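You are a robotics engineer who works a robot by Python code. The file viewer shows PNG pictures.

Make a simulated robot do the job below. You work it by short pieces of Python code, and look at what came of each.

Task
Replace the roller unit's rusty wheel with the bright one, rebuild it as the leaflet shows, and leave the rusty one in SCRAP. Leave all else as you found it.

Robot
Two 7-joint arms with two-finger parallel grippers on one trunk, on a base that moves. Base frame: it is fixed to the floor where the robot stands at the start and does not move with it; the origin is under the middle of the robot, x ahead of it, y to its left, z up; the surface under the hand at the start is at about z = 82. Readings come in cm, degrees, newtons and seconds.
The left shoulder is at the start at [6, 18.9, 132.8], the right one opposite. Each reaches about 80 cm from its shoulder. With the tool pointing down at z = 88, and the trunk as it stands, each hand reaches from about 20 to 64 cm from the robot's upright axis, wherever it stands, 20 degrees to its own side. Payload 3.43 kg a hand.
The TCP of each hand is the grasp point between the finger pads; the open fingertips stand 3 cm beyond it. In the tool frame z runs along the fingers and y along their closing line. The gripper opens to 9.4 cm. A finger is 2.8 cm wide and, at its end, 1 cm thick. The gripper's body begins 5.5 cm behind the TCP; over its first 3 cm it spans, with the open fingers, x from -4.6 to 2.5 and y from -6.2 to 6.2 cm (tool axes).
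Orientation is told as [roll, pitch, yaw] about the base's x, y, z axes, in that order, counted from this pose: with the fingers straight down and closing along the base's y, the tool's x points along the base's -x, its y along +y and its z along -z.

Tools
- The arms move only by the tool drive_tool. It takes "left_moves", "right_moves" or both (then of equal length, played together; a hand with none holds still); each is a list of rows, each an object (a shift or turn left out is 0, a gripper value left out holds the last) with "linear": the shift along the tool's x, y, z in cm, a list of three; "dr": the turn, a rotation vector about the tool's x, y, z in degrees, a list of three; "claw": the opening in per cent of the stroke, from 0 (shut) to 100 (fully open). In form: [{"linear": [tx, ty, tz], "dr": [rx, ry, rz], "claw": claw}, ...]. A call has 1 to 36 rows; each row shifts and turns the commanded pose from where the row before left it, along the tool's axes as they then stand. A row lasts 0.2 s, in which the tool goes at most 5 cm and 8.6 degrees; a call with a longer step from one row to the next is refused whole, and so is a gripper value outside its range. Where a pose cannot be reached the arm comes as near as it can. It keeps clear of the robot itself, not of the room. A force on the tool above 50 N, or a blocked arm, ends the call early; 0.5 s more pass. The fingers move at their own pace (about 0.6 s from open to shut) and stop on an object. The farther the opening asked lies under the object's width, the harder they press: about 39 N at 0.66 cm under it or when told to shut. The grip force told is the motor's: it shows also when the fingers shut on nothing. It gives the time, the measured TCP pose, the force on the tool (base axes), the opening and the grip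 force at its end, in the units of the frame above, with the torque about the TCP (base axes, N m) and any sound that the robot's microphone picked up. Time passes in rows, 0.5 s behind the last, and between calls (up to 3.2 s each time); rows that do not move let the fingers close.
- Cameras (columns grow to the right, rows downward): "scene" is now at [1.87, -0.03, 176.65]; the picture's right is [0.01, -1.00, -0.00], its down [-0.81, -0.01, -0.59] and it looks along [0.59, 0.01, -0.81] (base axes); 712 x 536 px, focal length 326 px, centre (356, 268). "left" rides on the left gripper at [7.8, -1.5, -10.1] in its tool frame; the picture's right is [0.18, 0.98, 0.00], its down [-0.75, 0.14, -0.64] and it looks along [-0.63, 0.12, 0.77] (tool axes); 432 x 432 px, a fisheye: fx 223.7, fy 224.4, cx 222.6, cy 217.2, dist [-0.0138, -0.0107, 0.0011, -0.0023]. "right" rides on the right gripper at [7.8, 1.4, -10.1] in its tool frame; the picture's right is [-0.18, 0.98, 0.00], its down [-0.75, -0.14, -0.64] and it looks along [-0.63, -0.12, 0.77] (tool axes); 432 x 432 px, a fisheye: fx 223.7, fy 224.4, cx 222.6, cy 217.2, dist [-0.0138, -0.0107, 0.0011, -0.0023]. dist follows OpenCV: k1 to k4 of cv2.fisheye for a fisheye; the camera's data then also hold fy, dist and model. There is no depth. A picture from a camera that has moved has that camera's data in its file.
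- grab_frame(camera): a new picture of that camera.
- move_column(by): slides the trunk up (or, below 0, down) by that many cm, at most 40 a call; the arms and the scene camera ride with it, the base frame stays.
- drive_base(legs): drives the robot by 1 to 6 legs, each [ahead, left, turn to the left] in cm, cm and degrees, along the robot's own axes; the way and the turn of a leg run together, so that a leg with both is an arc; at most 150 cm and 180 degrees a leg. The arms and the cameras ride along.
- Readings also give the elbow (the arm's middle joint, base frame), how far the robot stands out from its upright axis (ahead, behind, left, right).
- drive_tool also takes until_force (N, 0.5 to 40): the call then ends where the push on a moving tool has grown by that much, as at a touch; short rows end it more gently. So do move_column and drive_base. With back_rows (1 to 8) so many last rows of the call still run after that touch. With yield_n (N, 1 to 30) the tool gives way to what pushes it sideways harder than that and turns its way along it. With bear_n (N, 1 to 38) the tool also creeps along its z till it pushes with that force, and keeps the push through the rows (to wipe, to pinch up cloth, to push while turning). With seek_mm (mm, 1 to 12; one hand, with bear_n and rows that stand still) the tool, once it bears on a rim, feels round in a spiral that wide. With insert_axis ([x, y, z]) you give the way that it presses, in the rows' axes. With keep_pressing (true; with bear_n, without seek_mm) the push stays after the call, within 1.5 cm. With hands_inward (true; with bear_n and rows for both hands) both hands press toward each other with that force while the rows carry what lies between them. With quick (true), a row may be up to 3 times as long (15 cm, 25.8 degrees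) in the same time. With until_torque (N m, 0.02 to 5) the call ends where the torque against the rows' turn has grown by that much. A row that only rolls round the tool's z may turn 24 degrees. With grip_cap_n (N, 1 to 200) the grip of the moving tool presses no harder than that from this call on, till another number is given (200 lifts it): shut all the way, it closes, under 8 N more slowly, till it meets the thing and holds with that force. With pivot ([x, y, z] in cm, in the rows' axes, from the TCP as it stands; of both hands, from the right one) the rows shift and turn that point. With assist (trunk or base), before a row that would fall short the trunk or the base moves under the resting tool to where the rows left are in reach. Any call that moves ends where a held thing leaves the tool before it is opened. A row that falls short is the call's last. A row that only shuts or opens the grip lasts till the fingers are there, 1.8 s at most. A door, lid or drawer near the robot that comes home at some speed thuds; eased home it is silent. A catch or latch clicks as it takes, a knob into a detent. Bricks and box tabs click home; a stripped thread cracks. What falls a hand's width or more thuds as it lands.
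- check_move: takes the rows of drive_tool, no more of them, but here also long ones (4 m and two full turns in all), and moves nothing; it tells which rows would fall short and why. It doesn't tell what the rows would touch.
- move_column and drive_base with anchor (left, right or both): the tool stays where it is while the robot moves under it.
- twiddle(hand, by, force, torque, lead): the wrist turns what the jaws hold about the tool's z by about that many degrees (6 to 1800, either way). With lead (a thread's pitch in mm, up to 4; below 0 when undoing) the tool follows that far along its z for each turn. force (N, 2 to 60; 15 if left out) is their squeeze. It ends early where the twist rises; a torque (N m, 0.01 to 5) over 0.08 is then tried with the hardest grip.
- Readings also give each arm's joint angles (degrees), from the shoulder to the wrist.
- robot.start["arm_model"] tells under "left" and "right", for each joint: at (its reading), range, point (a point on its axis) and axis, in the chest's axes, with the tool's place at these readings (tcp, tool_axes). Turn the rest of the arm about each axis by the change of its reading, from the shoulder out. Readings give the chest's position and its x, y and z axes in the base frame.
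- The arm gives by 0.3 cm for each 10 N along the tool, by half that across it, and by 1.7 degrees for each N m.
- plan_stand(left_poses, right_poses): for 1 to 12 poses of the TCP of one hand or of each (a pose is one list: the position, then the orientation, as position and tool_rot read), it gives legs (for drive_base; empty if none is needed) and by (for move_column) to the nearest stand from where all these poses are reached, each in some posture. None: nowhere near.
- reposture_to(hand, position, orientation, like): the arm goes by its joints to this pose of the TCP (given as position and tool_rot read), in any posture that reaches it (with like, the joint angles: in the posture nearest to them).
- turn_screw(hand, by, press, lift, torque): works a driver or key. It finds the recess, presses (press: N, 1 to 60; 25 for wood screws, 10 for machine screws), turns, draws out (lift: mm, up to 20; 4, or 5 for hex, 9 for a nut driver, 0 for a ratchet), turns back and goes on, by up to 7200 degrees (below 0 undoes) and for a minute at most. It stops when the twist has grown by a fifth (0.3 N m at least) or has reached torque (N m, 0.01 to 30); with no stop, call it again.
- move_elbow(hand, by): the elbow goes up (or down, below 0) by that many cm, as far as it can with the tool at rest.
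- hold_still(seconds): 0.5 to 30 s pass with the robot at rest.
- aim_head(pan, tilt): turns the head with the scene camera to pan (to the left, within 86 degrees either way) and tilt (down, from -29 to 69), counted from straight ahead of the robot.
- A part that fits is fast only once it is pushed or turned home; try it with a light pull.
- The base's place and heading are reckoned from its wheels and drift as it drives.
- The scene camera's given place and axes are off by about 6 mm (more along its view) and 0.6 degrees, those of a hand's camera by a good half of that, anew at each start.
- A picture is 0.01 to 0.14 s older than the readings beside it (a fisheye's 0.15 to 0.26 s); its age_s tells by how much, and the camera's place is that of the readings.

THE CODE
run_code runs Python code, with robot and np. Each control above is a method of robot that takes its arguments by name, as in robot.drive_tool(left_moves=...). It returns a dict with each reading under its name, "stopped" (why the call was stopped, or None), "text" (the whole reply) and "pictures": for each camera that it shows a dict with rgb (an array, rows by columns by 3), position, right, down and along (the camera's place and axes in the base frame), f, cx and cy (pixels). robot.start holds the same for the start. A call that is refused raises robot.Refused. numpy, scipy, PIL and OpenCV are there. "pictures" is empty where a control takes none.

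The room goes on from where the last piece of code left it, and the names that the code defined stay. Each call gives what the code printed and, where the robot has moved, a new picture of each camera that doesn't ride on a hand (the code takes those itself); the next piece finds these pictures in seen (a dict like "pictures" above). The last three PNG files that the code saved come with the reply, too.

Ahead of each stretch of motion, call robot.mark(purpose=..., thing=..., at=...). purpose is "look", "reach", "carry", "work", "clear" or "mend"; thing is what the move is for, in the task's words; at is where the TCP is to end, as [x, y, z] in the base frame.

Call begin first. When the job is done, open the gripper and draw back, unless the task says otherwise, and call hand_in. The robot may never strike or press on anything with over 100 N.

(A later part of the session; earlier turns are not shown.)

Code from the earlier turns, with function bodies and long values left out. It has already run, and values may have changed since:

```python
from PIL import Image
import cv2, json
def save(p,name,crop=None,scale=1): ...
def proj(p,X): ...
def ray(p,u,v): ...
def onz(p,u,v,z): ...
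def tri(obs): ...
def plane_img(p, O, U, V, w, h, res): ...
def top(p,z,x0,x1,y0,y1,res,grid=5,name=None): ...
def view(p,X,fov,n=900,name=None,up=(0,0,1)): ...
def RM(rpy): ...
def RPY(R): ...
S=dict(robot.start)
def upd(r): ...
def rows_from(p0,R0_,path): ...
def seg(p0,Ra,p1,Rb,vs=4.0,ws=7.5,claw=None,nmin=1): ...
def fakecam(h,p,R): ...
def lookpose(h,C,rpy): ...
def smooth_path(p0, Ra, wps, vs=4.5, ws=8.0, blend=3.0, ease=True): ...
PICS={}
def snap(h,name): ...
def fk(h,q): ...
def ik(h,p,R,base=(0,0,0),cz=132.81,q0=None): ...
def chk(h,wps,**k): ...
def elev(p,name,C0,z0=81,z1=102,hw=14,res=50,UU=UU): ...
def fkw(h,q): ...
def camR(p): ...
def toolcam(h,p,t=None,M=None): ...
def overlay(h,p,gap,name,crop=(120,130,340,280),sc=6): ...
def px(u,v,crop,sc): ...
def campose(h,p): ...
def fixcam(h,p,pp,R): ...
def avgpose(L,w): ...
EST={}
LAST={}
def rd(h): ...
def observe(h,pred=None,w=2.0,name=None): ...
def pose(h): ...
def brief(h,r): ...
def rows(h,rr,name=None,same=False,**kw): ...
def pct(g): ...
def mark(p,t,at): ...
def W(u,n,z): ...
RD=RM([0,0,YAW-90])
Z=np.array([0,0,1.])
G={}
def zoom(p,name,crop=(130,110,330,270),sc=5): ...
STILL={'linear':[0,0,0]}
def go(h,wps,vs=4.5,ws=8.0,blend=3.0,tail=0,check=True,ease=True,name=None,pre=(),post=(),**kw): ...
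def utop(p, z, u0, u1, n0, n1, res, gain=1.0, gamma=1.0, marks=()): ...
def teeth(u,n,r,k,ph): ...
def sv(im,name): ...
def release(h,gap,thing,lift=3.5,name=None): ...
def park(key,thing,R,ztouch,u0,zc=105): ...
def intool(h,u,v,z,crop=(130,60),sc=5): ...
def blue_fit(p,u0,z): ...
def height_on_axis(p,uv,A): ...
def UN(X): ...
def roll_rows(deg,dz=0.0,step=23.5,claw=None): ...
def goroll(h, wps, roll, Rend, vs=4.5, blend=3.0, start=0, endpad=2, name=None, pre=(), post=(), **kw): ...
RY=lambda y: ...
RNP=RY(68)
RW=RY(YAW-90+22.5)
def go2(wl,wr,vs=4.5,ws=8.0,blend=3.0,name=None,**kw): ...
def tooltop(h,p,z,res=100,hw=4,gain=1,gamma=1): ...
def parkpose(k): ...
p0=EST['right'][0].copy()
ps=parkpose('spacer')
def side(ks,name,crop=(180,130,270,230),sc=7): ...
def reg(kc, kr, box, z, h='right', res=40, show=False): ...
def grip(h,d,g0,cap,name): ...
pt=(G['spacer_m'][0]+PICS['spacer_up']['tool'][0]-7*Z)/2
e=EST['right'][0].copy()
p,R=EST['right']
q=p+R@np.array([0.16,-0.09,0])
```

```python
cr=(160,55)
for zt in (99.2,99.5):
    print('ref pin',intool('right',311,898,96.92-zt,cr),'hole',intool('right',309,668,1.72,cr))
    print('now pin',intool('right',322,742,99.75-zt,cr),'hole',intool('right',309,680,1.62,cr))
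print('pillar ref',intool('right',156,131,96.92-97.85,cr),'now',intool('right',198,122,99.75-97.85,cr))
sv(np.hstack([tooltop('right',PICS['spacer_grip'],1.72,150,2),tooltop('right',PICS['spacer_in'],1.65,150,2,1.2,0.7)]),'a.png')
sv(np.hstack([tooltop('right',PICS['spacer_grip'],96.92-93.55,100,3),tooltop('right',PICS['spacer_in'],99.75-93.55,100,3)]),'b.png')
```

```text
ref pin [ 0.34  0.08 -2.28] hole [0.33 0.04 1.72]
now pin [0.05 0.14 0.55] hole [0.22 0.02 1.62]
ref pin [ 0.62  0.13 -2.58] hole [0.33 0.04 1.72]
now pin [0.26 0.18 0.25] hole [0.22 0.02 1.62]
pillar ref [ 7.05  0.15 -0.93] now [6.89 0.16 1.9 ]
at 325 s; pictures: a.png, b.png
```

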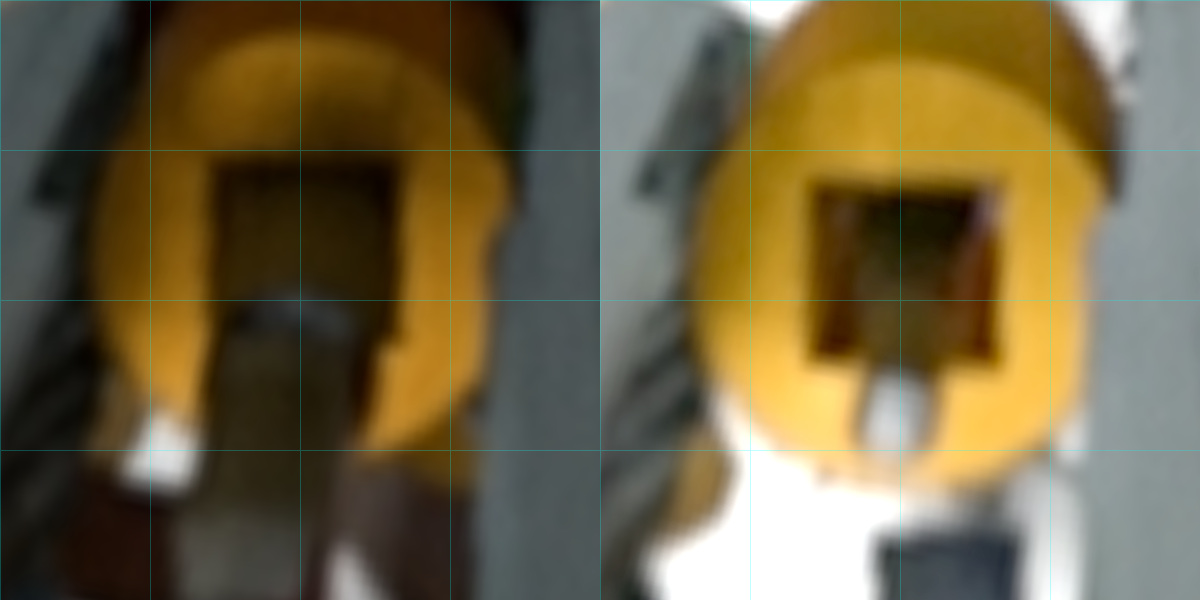

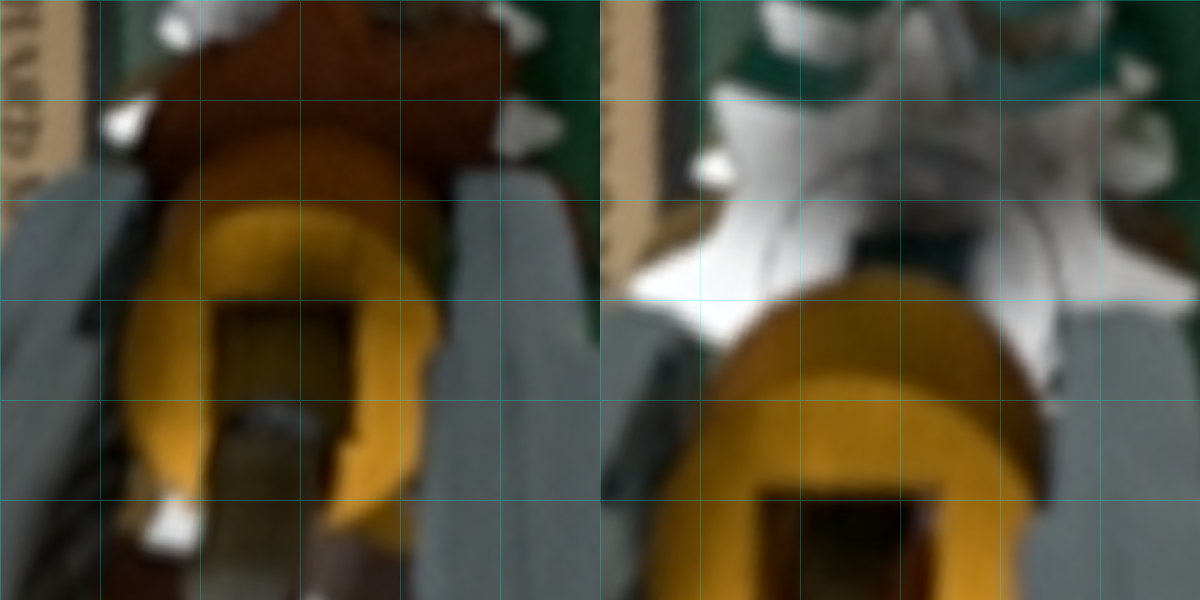

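```python
mark('work','spacer',pt)
r=rows('right',[{'linear':[-0.04,0.05,0]},{'linear':[-0.04,0.05,0]}]+[STILL]*4,bear_n=4,name='spacer_in2')
print(EST['right'][0]-G['spacer_m'][0]); side(['spacer_grip','spacer_in2'],'a.png',(160,55,270,260),5)
```

```text
right t 326.0 pos [54.74, -16.9, 99.02] rot [-0.1, -0.1, -96.8] F [-0.2, 0.4, -1.2] T [0.0, 0.02, -0.02] gap 2.9 gf 22.3 stop None
   > left_mean force: [0.18, 0.37, 0.05]
   > right_mean force: [0.36, -0.14, -0.79]
   est [ 54.7  -16.98  98.96] [ -0.11  -0.13 -96.75] meas-pred None
[-0.03  0.09  2.04]
at 326 s; pictures: scene, a.png
```

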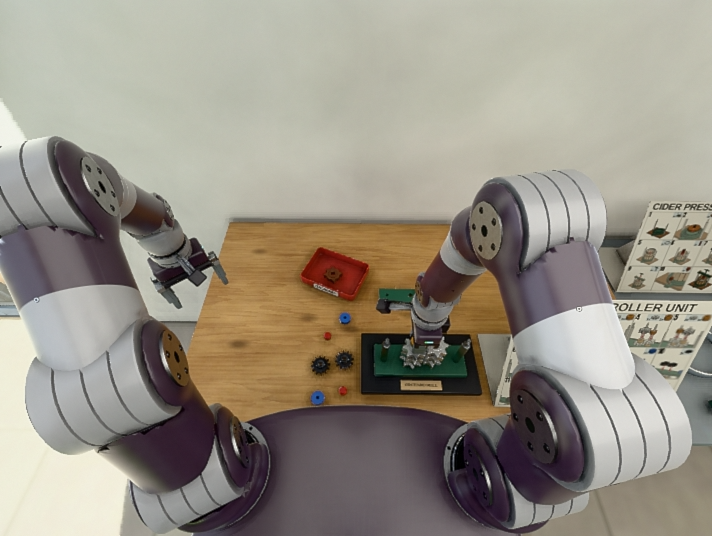

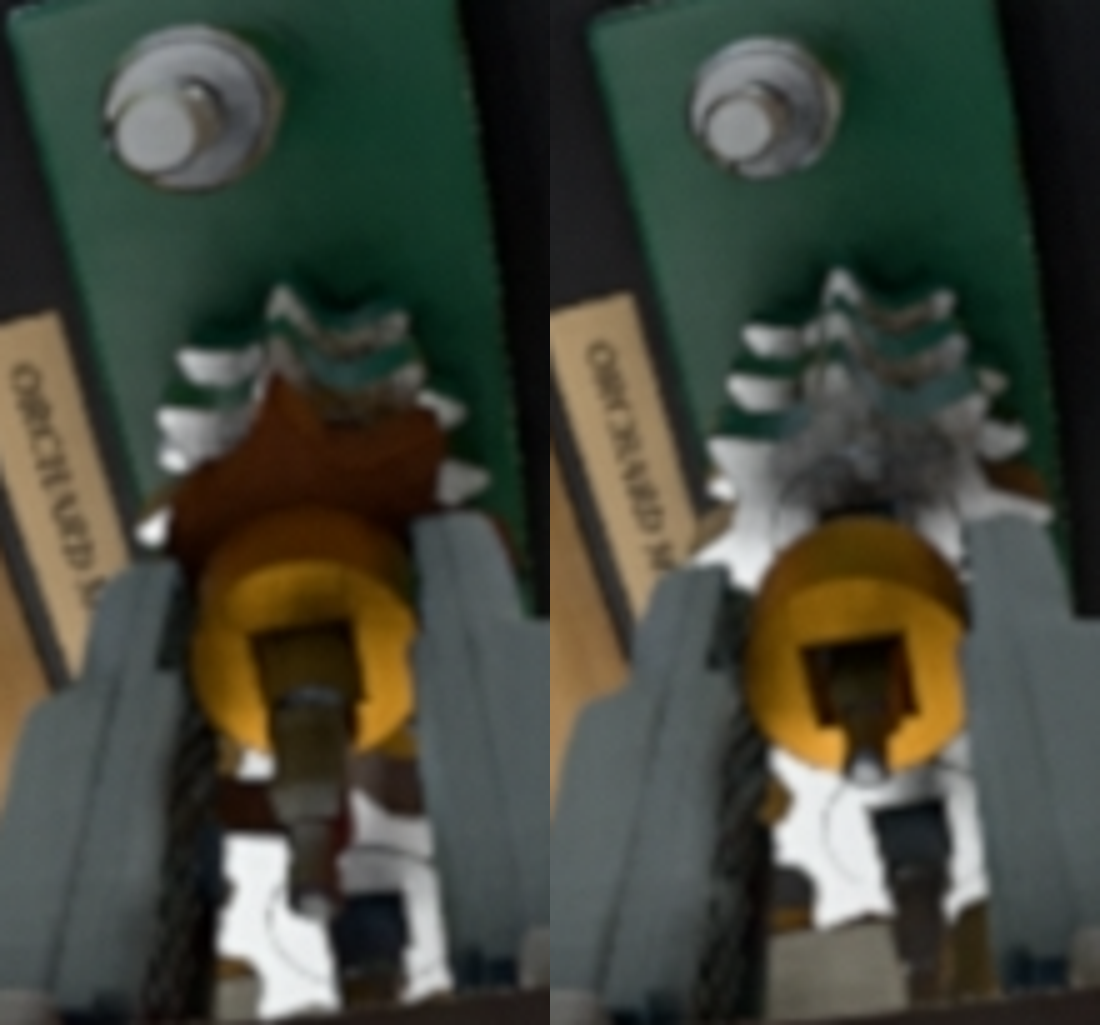

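```python
q=EST['right'][0].copy(); q[2]=0
r=go('right',[(q+96.7*Z,EST['right'][1],None,0.35)],until_force=8,ease=False,name='spacer_in3',tail=2)
print(EST['right'][0]-G['spacer_m'][0]); side(['spacer_grip','spacer_in3'],'a.png',(160,55,270,260),5)
```

```text
right t 328.0 pos [54.78, -17.04, 96.75] rot [-0.1, 0.0, -96.7] F [0.9, -0.1, 2.2] T [0.05, 0.02, 0.05] gap 2.9 gf 23.3 stop None
   > left_mean force: [0.1, -0.22, 0.36]
   > right_mean force: [0.61, -0.66, 1.87]
   est [ 54.74 -16.96  96.74] [ -0.11  -0.1  -96.75] meas-pred [0.07 0.04 0.09]
[ 0.01  0.11 -0.18]
at 328 s; pictures: scene, a.png
```

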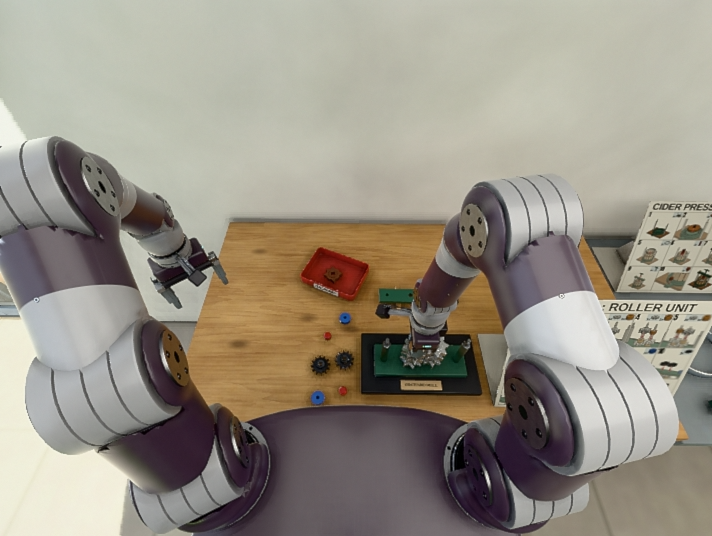

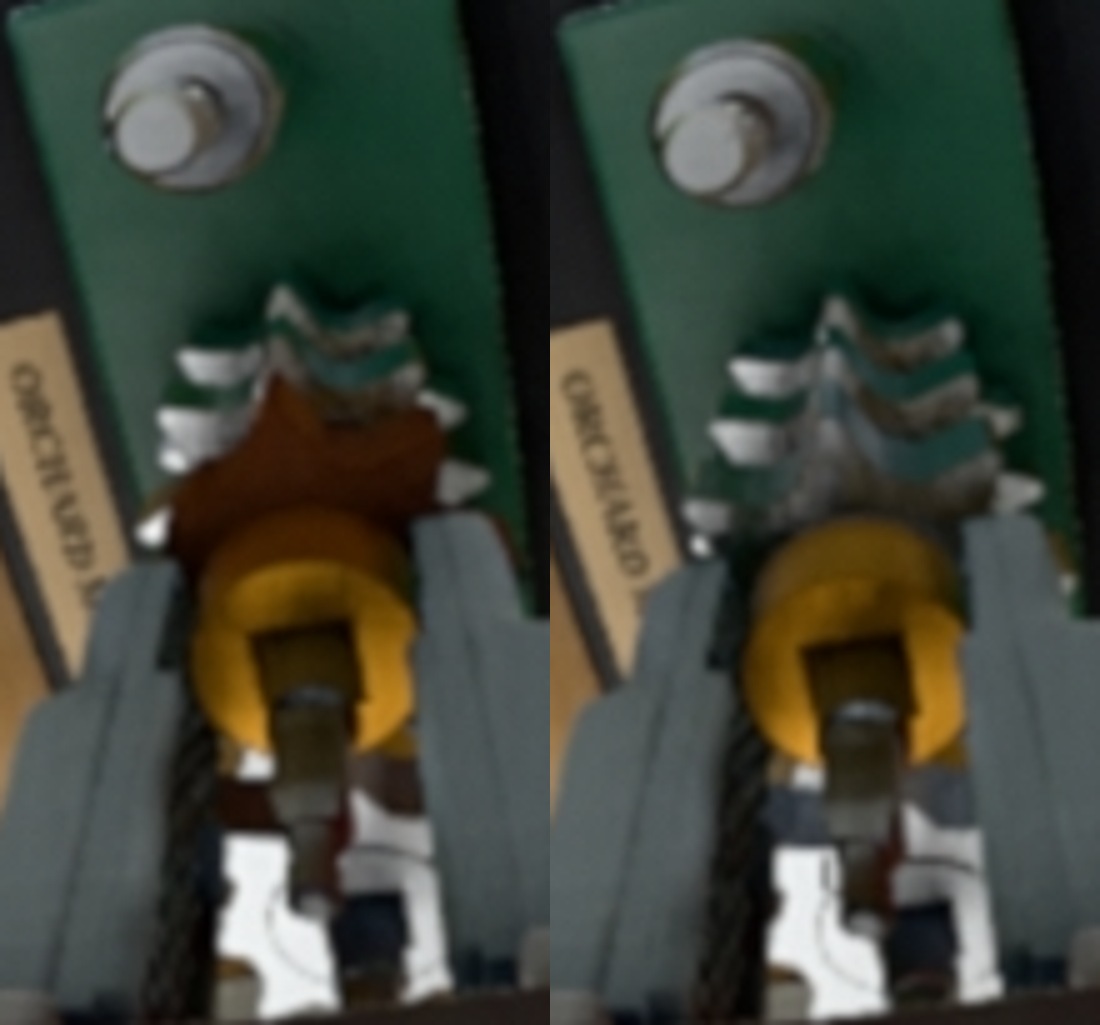

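```python
p0=EST['right'][0].copy(); mark('clear','spacer',p0+7*Z)
r=go('right',[(p0+7*Z,RD,None,2.5)],pre=[{'claw':pct(4.4)}],name='spacer_left2')
zoom(LAST['right'],'a.png',(130,60,330,270))
ps=parkpose('bridge'); q=ps.copy(); q[2]=0; mark('reach','bridge',ps)
r=go('right',[(W(1,8,104),RD,pct(5.8)),(q+[-1,0,97],RD),(q+90*Z,RD,None,3),(ps,RD,None,1.4)],blend=3,name='bridge_pick')
side(['bridge_down','bridge_pick'],'b.png',(150,20,280,250),4)
print('far hole',reg('bridge_pick','bridge_down',(8.3,10.2,-1.0,1.0),2.1),'near',reg('bridge_pick','bridge_down',(1.5,3.4,-1.0,1.0),2.1),'right',reg('bridge_pick','bridge_down',(-3,-1,-1.0,1.0),2.1))
```

```text
right t 329.7 pos [54.89, -17.03, 103.67] rot [-0.1, 0.4, -97.4] F [-0.1, 0.6, -0.1] T [0.02, 0.0, 0.03] gap 4.38 gf 0.0 stop None
   est [ 54.77 -17.01 103.73] [ -0.07   0.18 -97.1 ] meas-pred [ 0.06 -0.09 -0.03]
right t 332.4 pos [73.98, -23.34, 86.88] rot [0.2, -0.1, -97.1] F [0.7, 0.4, 0.7] T [-0.01, 0.0, 0.0] gap 5.8 gf 0.0 stop None
   est [ 73.88 -23.29  86.83] [  0.06  -0.05 -97.02] meas-pred [0.06 0.02 0.08]
far hole (array([-0.  ,  0.02], dtype=float32), 1.0) near (array([0.11, 0.05], dtype=float32), 0.98) right (array([0.16, 0.07], dtype=float32), 1.0)
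at 332 s; pictures: scene, a.png, b.png
```

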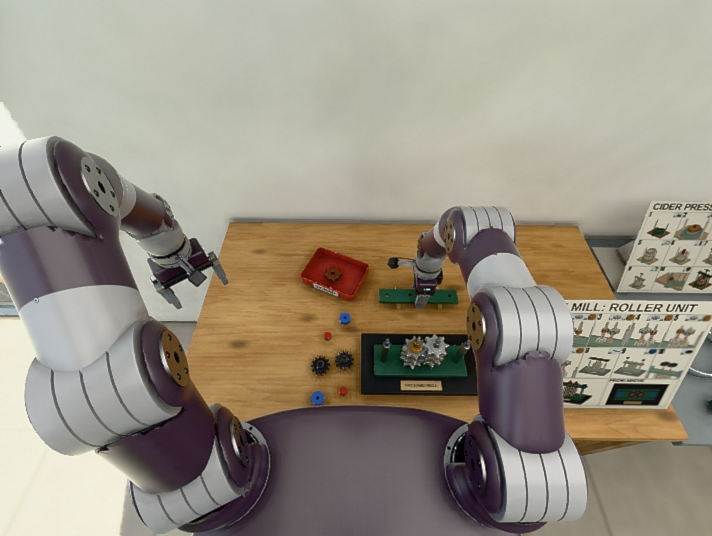

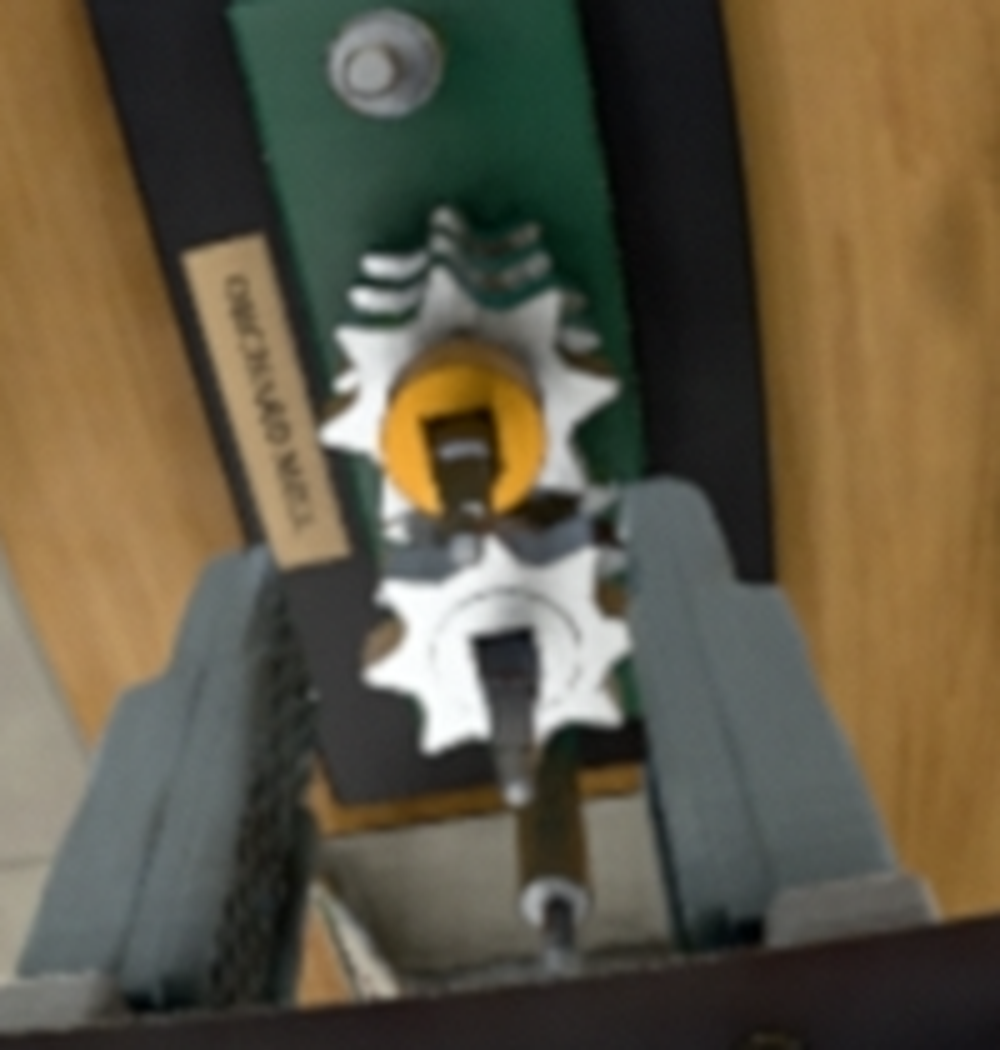

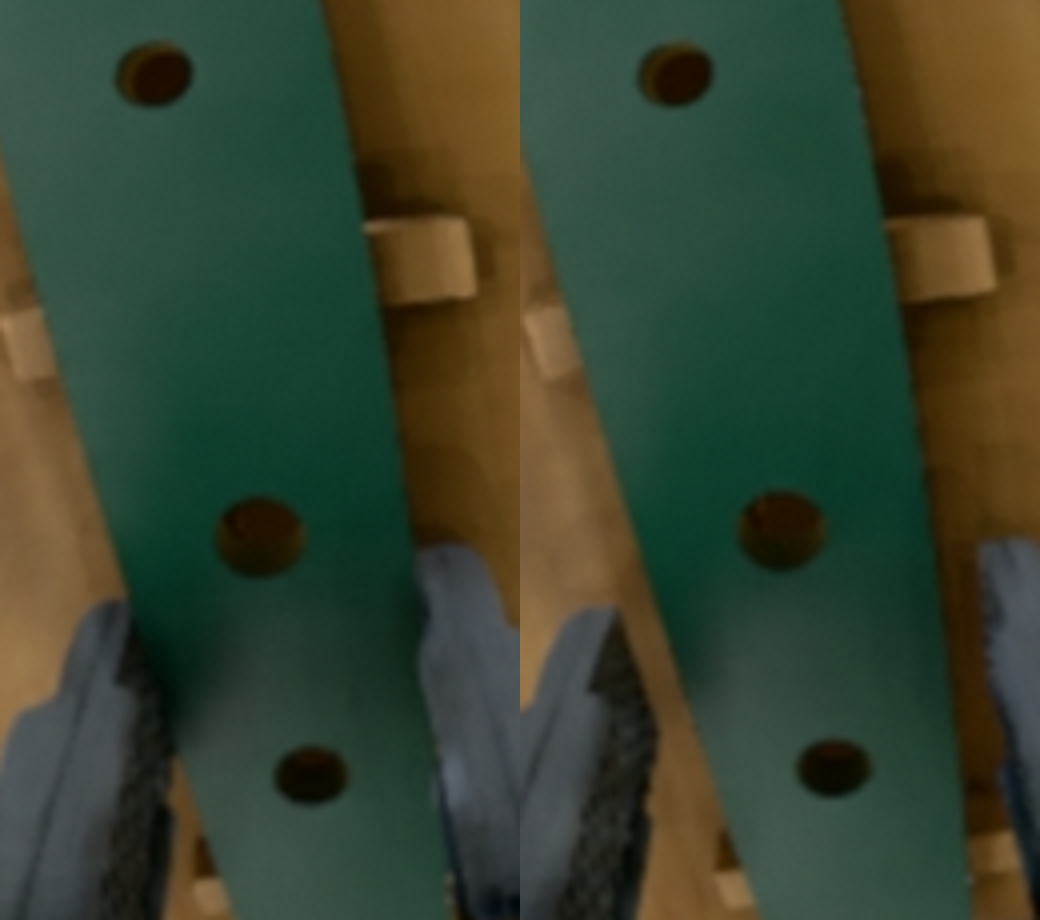

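```python
r=grip('right',[0.02,0.04,0.15],5.0,200,'bridge_regrip')
def br(kc,kr): print('far hole',reg(kc,kr,(8.3,10.2,-1.0,1.0),2.1),'near',reg(kc,kr,(1.5,3.4,-1.0,1.0),2.1),'right',reg(kc,kr,(-3,-1,-1.0,1.0),2.1))
br('bridge_regrip','bridge_down')
pt=(G['bridge_m'][0]+PICS['bridge_up']['tool'][0]-5.5*Z)/2; q=pt.copy(); q[2]=0
mark('carry','bridge',pt); e=EST['right'][0].copy()
r=go('right',[(e+8*Z,RD,None,3.5),(W(-0.8,10,104.3),RD),(q+105*Z,RD,None,3),(q+104.05*Z,RD,None,1.5)],blend=3.5,vs=4,name='bridge_over')
side(['bridge_up','bridge_over'],'b.png',(130,0,290,250),4)
br('bridge_over','bridge_up')
print('rest',reg('bridge_over','bridge_up',(2,7,14,24),20.5),'base edge',reg('bridge_over','bridge_up',(7,17,3.5,10),20.7),'parts',reg('bridge_over','bridge_up',(14,22,-12,-5),21))
```

```text
right t 333.4 pos [73.93, -23.4, 86.65] rot [0.0, -0.1, -97.1] F [-0.9, -1.0, 0.2] T [-0.23, 0.14, 0.01] gap 4.36 gf 38.7 stop None
   > left_mean force: [-0.04, 0.3, 0.15]
   > right_mean force: [-0.05, -0.27, 1.13]
   est [ 73.93 -23.27  86.68] [  0.03  -0.08 -97.08] meas-pred [0.   0.01 0.  ]
far hole (array([-0.07,  0.05], dtype=float32), 1.0) near (array([-0.04,  0.02], dtype=float32), 0.99) right (array([-0.03,  0.  ], dtype=float32), 1.0)
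right t 336.1 pos [54.52, -19.34, 104.15] rot [0.0, 0.0, -96.9] F [0.0, 0.1, -3.0] T [-0.01, 0.02, -0.01] gap 4.36 gf 38.5 stop None
   est [ 54.57 -19.31 104.07] [ -0.     0.01 -96.86] meas-pred [ 0.   -0.06  0.03]
far hole (array([-0.03,  0.06], dtype=float32), 0.93) near (array([-0.03, -0.02], dtype=float32), 0.97) right (array([-0.05, -0.01], dtype=float32), 0.99)
rest (array([-0.06,  0.09], dtype=float32), 0.99) base edge (array([-0.01,  0.11], dtype=float32), 1.0) parts (array([-0.08,  0.14], dtype=float32), 1.0)
at 336 s; pictures: scene, b.png
```

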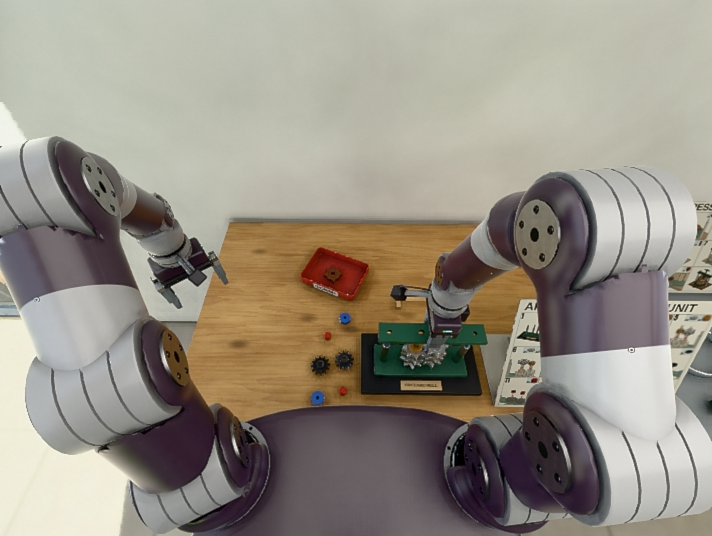

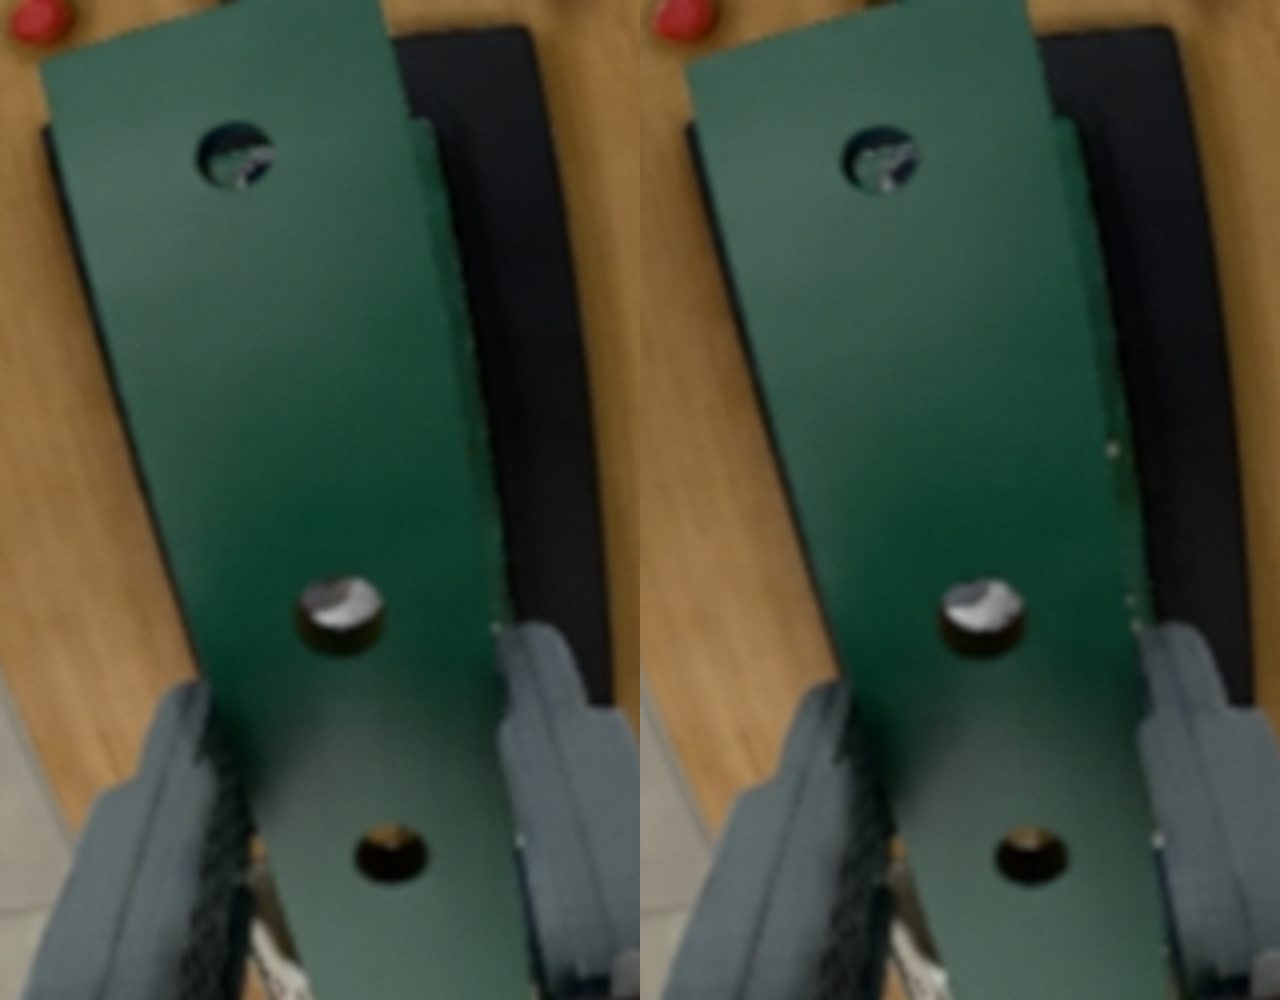

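```python
p,R=EST['right']; q=p+R@np.array([0,0.06,0]); q[2]=0
r=go('right',[(q+103.5*Z,R,None,0.5),(q+98.45*Z,R,None,0.4)],until_force=9,ease=False,name='bridge_in',tail=2)
print(EST['right'][0]-G['bridge_m'][0]); side(['bridge_grip','bridge_in'],'a.png',(130,0,290,260),4)
```

```text
right t 339.8 pos [54.45, -19.28, 98.71] rot [0.0, 0.0, -96.8] F [0.4, -0.8, -1.4] T [-0.13, 0.02, 0.01] gap 4.36 gf 39.4 stop stopped in row 16 (right hand): the force on the tool changed by as much as was asked; the commanded pose now lies on the row's line, as far along as the tool got
   > left_mean force: [0.4, 0.62, 0.46]
   > right_mean force: [0.28, 1.39, 2.94]
   > stopped in row 16 (right hand): the force on the tool changed by as much as was asked; the commanded pose now lies on the row's line, as far along as the tool got
   est [ 54.47 -19.31  98.72] [  0.04   0.01 -96.81] meas-pred None
[-0.1  -0.03  0.1 ]
at 340 s; pictures: scene, a.png
```

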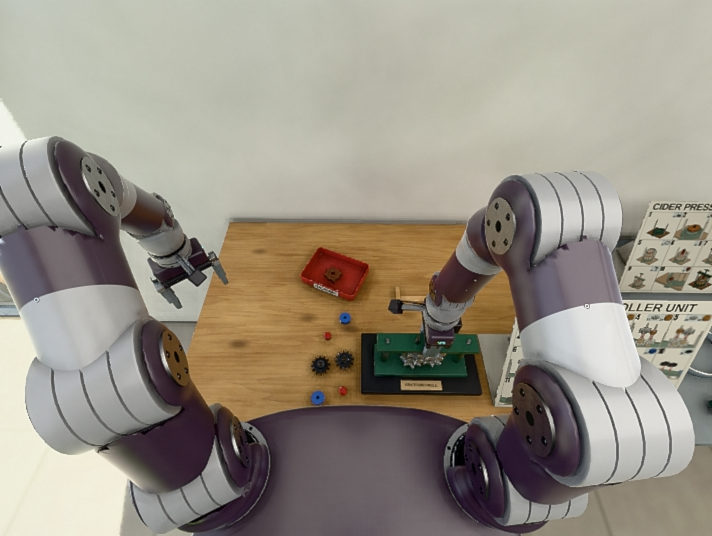

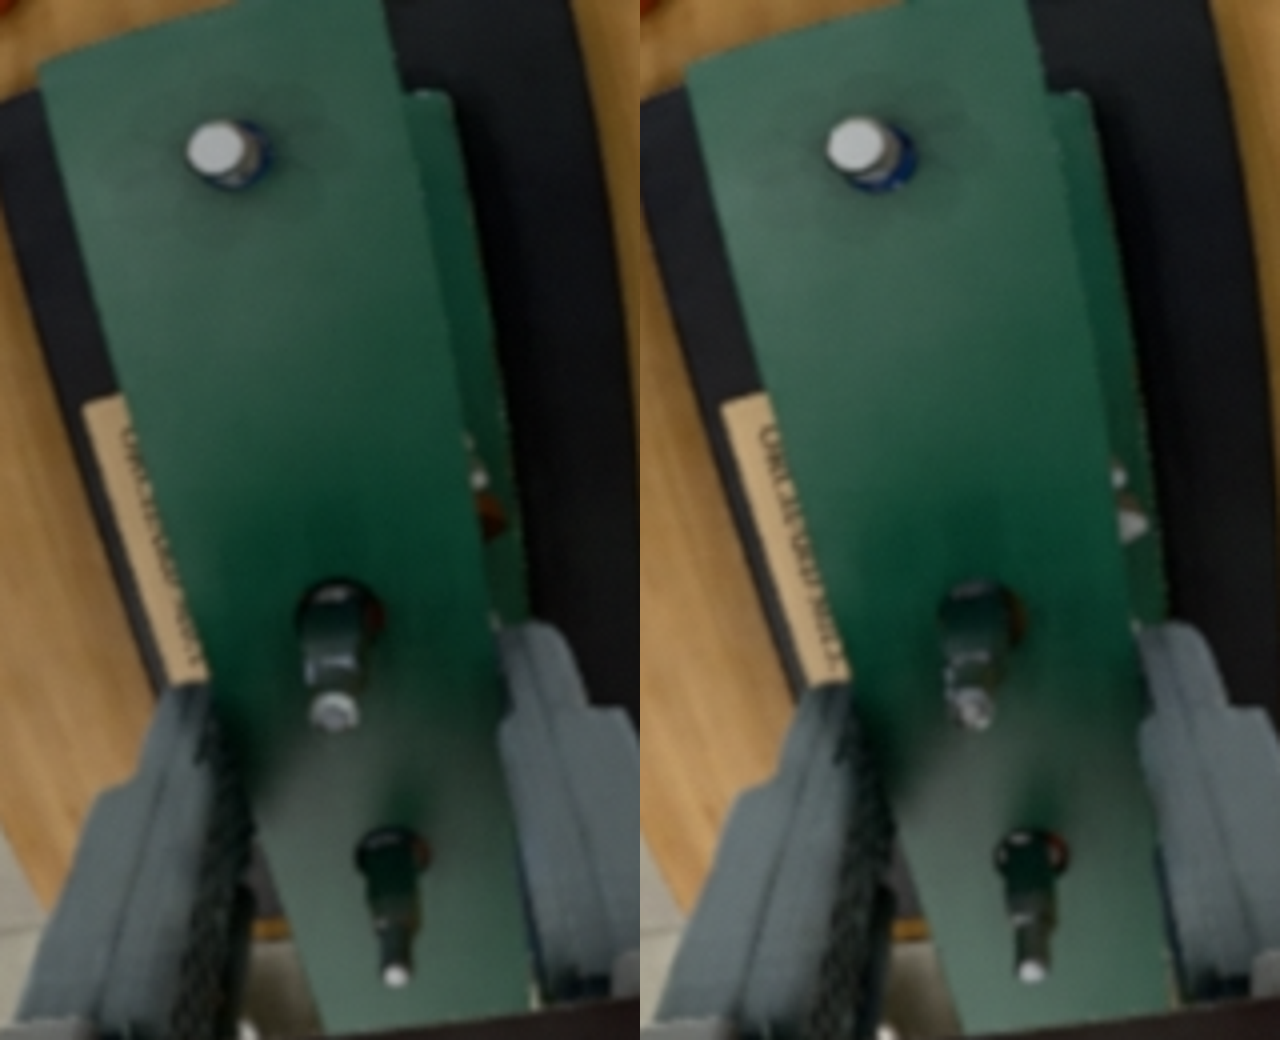

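```python
p0=EST['right'][0].copy(); mark('clear','bridge',p0+5.5*Z)
r=go('right',[(p0+5.5*Z,RD,None,2.5)],pre=[{'claw':pct(5.6)}],name='bridge_left2')
zoom(LAST['right'],'a.png',(130,20,330,270),4)
ps=parkpose('nutL'); q=ps.copy(); q[2]=0; mark('reach','left blue nut',ps)
r=go('right',[(W(8,5,104.5),RY(-50),pct(4.6)),(W(18.5,11.5,101),RY(15)),(q+90*Z,RY(62),None,3),(ps,RNP,None,1.4)],blend=3,ws=8.4,name='nutL_pick')
side(['nutL_down','nutL_pick'],'b.png'); print(reg('nutL_pick','nutL_down',(-1.9,2.4,-1.0,1.0),1.6))
```

```text
right t 341.3 pos [54.57, -19.4, 104.29] rot [0.0, -0.1, -96.8] F [0.3, 0.6, 0.3] T [0.0, 0.0, 0.01] gap 5.56 gf 0.0 stop None
   est [ 54.49 -19.34 104.23] [  0.01  -0.   -96.84] meas-pred [ 0.03 -0.06  0.02]
right t 346.6 pos [69.49, -1.35, 85.35] rot [-0.1, -0.1, 67.9] F [-0.6, 0.2, -0.2] T [0.0, 0.0, 0.0] gap 4.56 gf 0.1 stop None
   est [69.4  -1.23 85.35] [-0.02 -0.04 67.94] meas-pred [ 0.17 -0.01  0.03]
(array([0.03, 0.14], dtype=float32), 0.97)
at 347 s; pictures: scene, a.png, b.png
```

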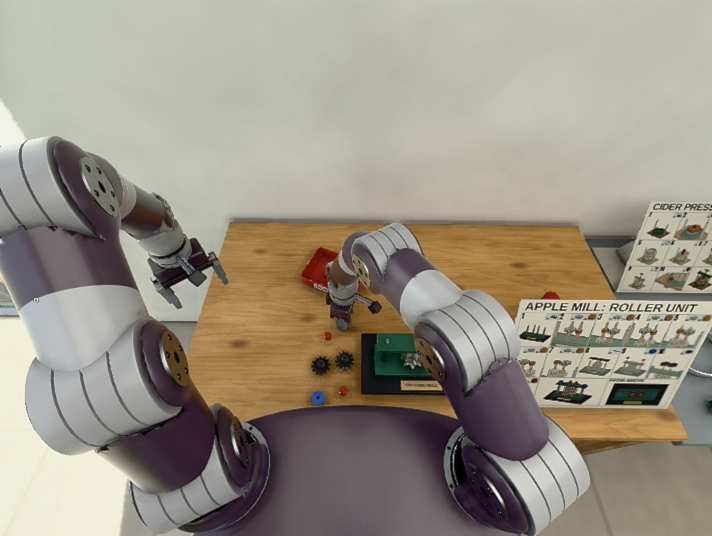

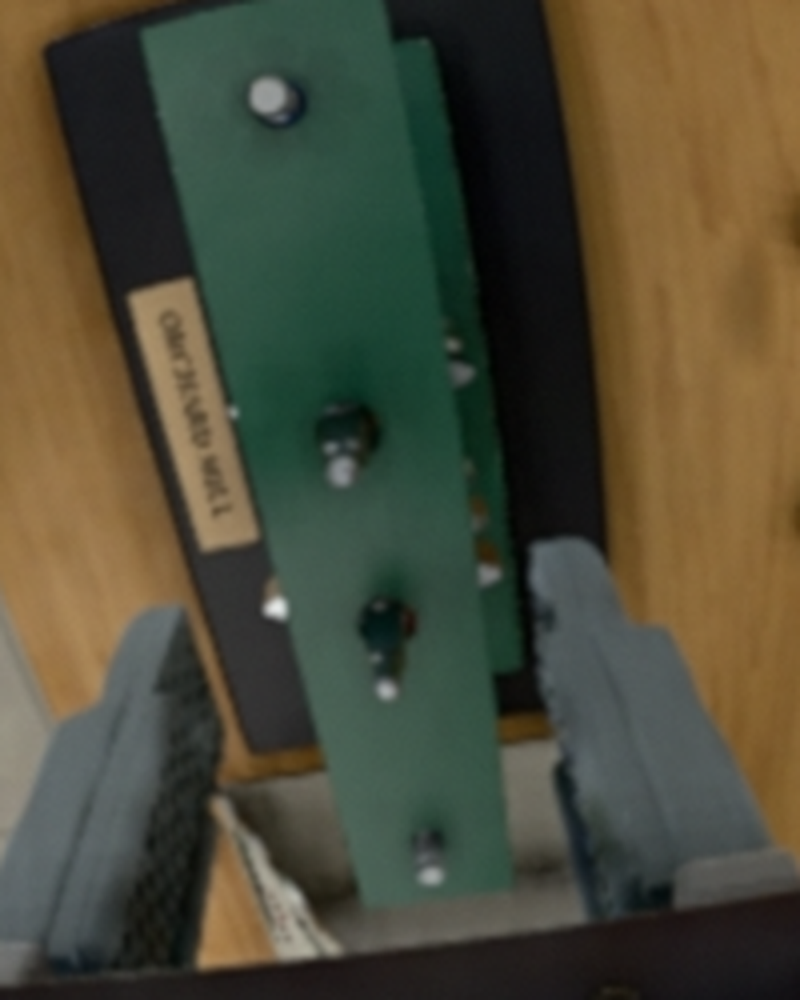

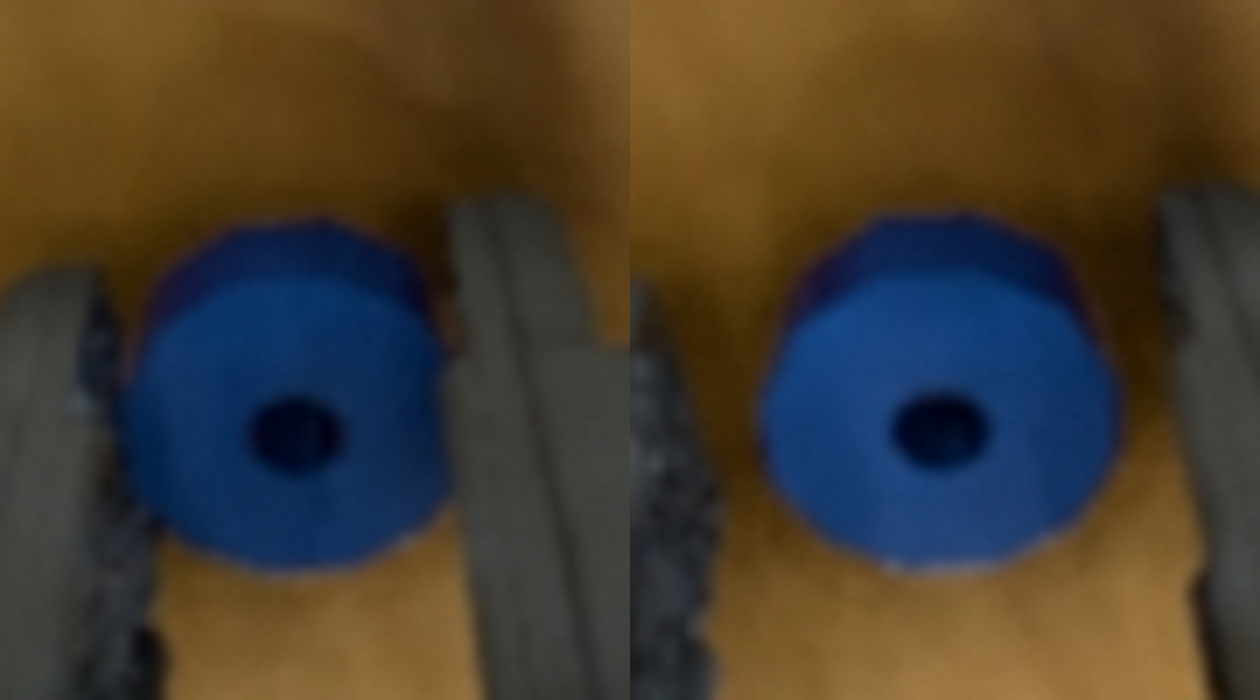

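```python
r=grip('right',[0.08,0.12],3.9,25,'nutL_regrip')
print(reg('nutL_regrip','nutL_down',(-1.9,2.4,-1.0,1.0),1.6))
pt=np.array([55.47,-10.05,100.0]); q=pt.copy(); q[2]=0; RS=RY(168.5)
mark('carry','left blue nut',pt); e=EST['right'][0].copy()
r=go('right',[(e+9*Z,RY(88)),(W(16,8,102.5),RY(128)),(q+103.6*Z,RY(165),None,3),(q+102.6*Z,RS,None,1.5)],blend=3,ws=8.4,name='nutL_over')
side(['nutL_up','nutL_over'],'a.png',(160,100,340,230),4)
print('held',reg('nutL_over','nutL_up',(-1.7,1.0,-1.0,1.0),1.6),'shaft',reg('nutL_over','nutL_up',(-2.2,0.2,6.0,8.0),6.1),'bridge corner',reg('nutL_over','nutL_up',(1.2,3.4,-3.2,-0.8),6.1),'base',reg('nutL_over','nutL_up',(3,11,-9,0),19.3))
print(EST['right'][0]-PICS['nutL_up']['tool'][0],RPY(PICS['nutL_up']['tool'][1]))
```

```text
right t 347.7 pos [69.28, -1.2, 85.27] rot [0.0, 0.2, 67.9] F [-0.1, -1.2, 0.5] T [-0.02, -0.03, 0.02] gap 3.03 gf 22.9 stop None
   > left_mean force: [-0.12, 0.1, -0.04]
   > right_mean force: [0.2, 0.28, 0.22]
   est [69.27 -1.19 85.32] [ 0.01  0.1  67.91] meas-pred [ 0.03  0.14 -0.05]
(array([-0.04, -0.01], dtype=float32), 0.99)
right t 351.0 pos [55.47, -10.17, 102.49] rot [-0.1, -0.1, 168.7] F [-0.5, 0.8, 1.0] T [0.02, 0.02, 0.0] gap 3.03 gf 23.1 stop None
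   est [ 55.46 -10.09 102.54] [ -0.03  -0.05 168.6 ] meas-pred [-0.01 -0.07 -0.11]
held (array([ 0.14, -0.06], dtype=float32), 0.81) shaft (array([ 0.2 , -0.09], dtype=float32), 0.96) bridge corner (array([ 0.19, -0.07], dtype=float32), 0.99) base (array([ 0.27, -0.16], dtype=float32), 1.0)
[ 0.   -0.02 -0.1 ] [ -0.28   0.59 168.51]
at 351 s; pictures: scene, a.png
```

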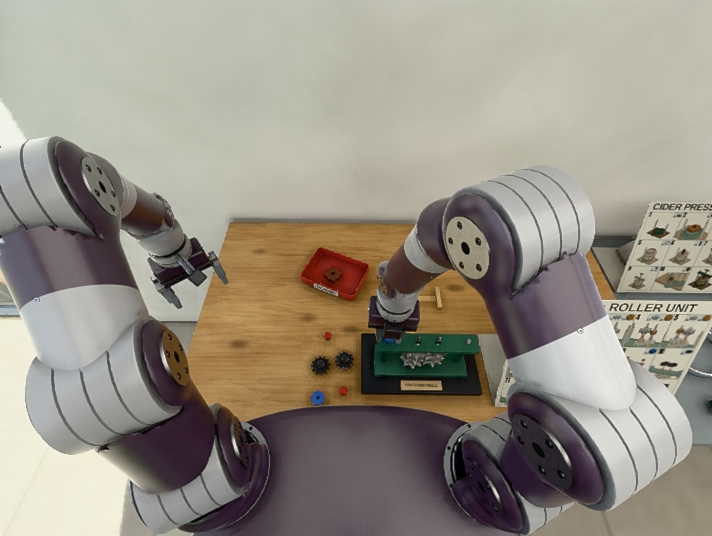

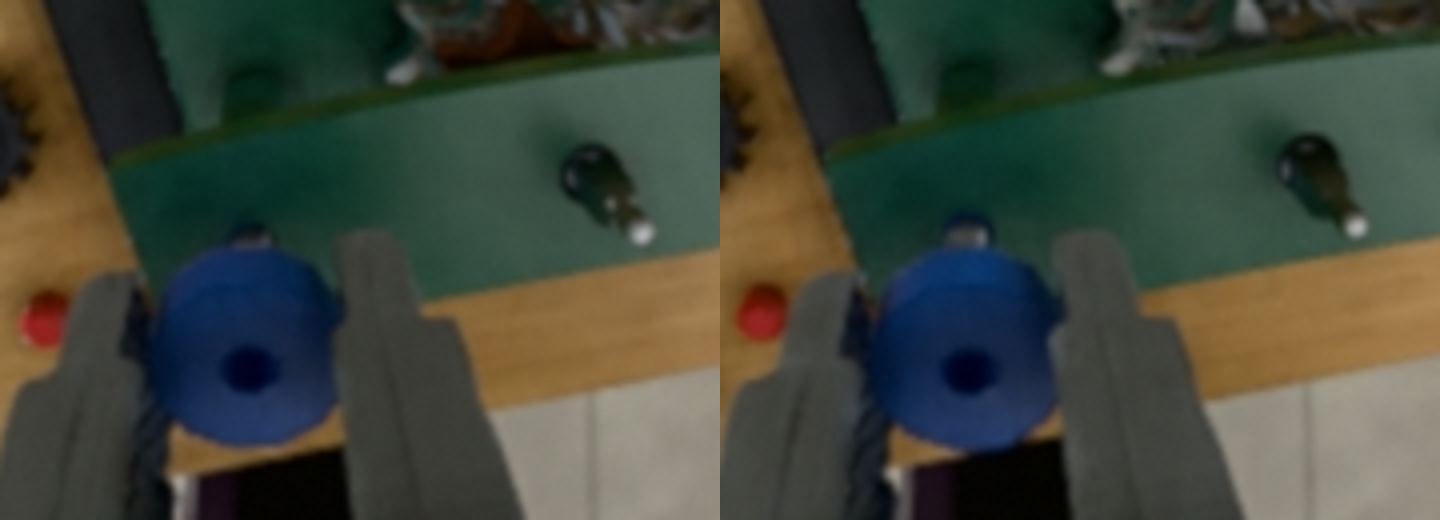

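```python
p,R=EST['right']; q=p+R@np.array([0.2,-0.08,0]); q[2]=0; print(q)
r=go('right',[(q+102.0*Z,R,None,0.4),(q+100.2*Z,R,None,0.25)],until_force=4,ease=False,name='nutL_in',tail=2)
side(['nutL_s1','nutL_in'],'a.png',(160,100,340,230),4)
print('held',reg('nutL_in','nutL_s1',(-1.7,1.0,-1.0,1.0),1.6),'shaft',reg('nutL_in','nutL_s1',(-2.2,0.2,6.0,8.0),4.1),'bridge corner',reg('nutL_in','nutL_s1',(1.2,3.4,-3.2,-1.8),4.1))
```

```text
[ 55.68 -10.05   0.  ]
right t 352.9 pos [55.74, -10.07, 101.02] rot [-0.1, 0.0, 168.6] F [-0.3, 0.3, 0.1] T [0.01, -0.02, -0.02] gap 3.03 gf 23.0 stop stopped in row 7 (right hand): the force on the tool changed by as much as was asked; the commanded pose now lies on the row's line, as far along as the tool got
   > stopped in row 7 (right hand): the force on the tool changed by as much as was asked; the commanded pose now lies on the row's line, as far along as the tool got
   est [ 55.65 -10.1  101.04] [ -0.09  -0.04 168.63] meas-pred None
held (array([-0.04, -0.01], dtype=float32), 0.99) shaft (array([ 0.25, -0.31], dtype=float32), 0.96) bridge corner (array([0.11, 0.07], dtype=float32), 0.97)
at 353 s; pictures: scene, a.png
```

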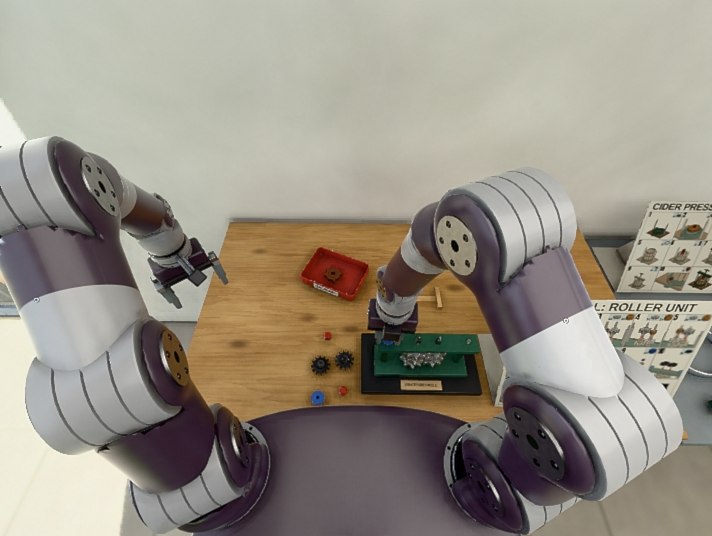

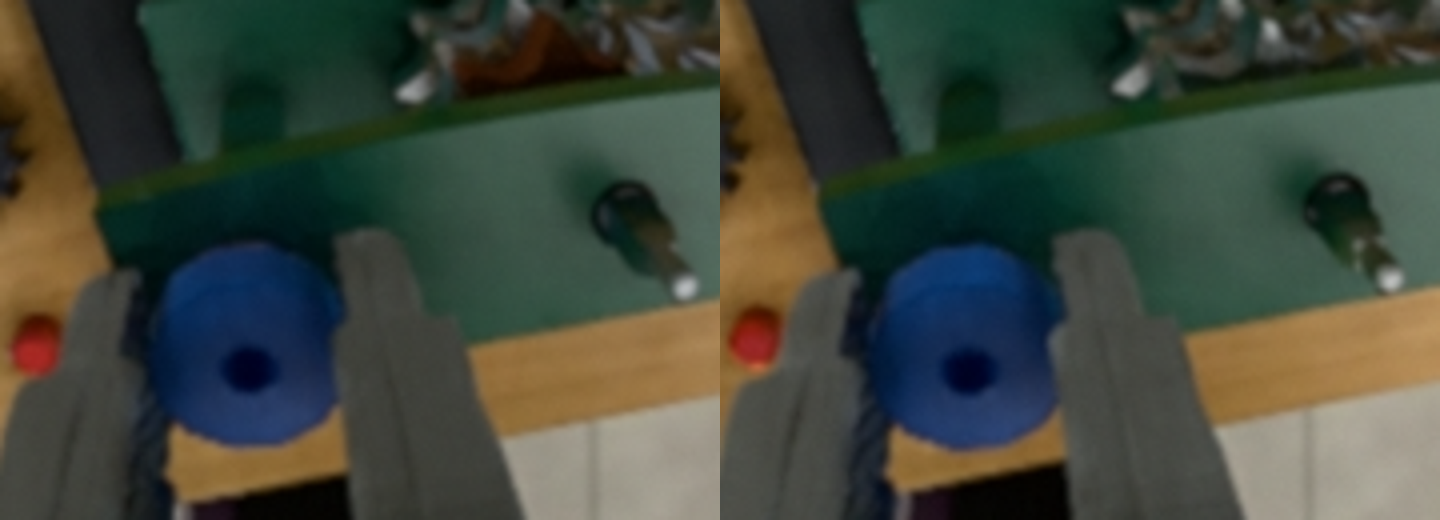

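```python
import inspect
snap('right','cur')
print(S['right_position'],S['right_tool_rot'],S['right_ft_force'],S['right_torque'],S.get('right_joints'))
print([k for k in S.keys()])
side(['nutL_s1','nutL_in','cur'],'a.png',crop=(160,110,290,260),sc=4)
```

```text
[55.74, -10.07, 101.02] [-0.1, 0.0, 168.6] [-0.3, 0.3, 0.1] [0.01, -0.02, -0.02] None
['stopped', 'text', 't', 'left_position', 'left_tool_rot', 'left_ft_force', 'left_torque', 'left_finger_gap', 'left_gripper_force', 'left_joint angles', 'left_elbow', 'right_position', 'right_tool_rot', 'right_ft_force', 'right_torque', 'right_finger_gap', 'right_gripper_force', 'right_joint angles', 'right_elbow', 'trunk travel left (down, up)', 'robot x, y, heading', 'stands out', 'chest position', 'chest axes', 'head pan, tilt', 'pictures', 'arm_model', "right joints allow a turn about the tool's z of", "left joints allow a turn about the tool's z of", 'left_mean force', 'right_mean force', 'heard', 'stopped in row 9 (right hand)', 'stopped in row 7 (right hand)', 'stopped in row 6 (right hand)', 'stopped in row 4 (right hand)', 'fingers rolled', 'strokes', 'stopped in row 5 (right hand)', 'stopped in row 8 (right hand)', 'stopped in row 7 (left hand)', 'stopped in row 20 (left hand)', 'stopped in row 11 (right hand)', 'stopped in row 16 (right hand)']
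at 353 s; pictures: a.png
```

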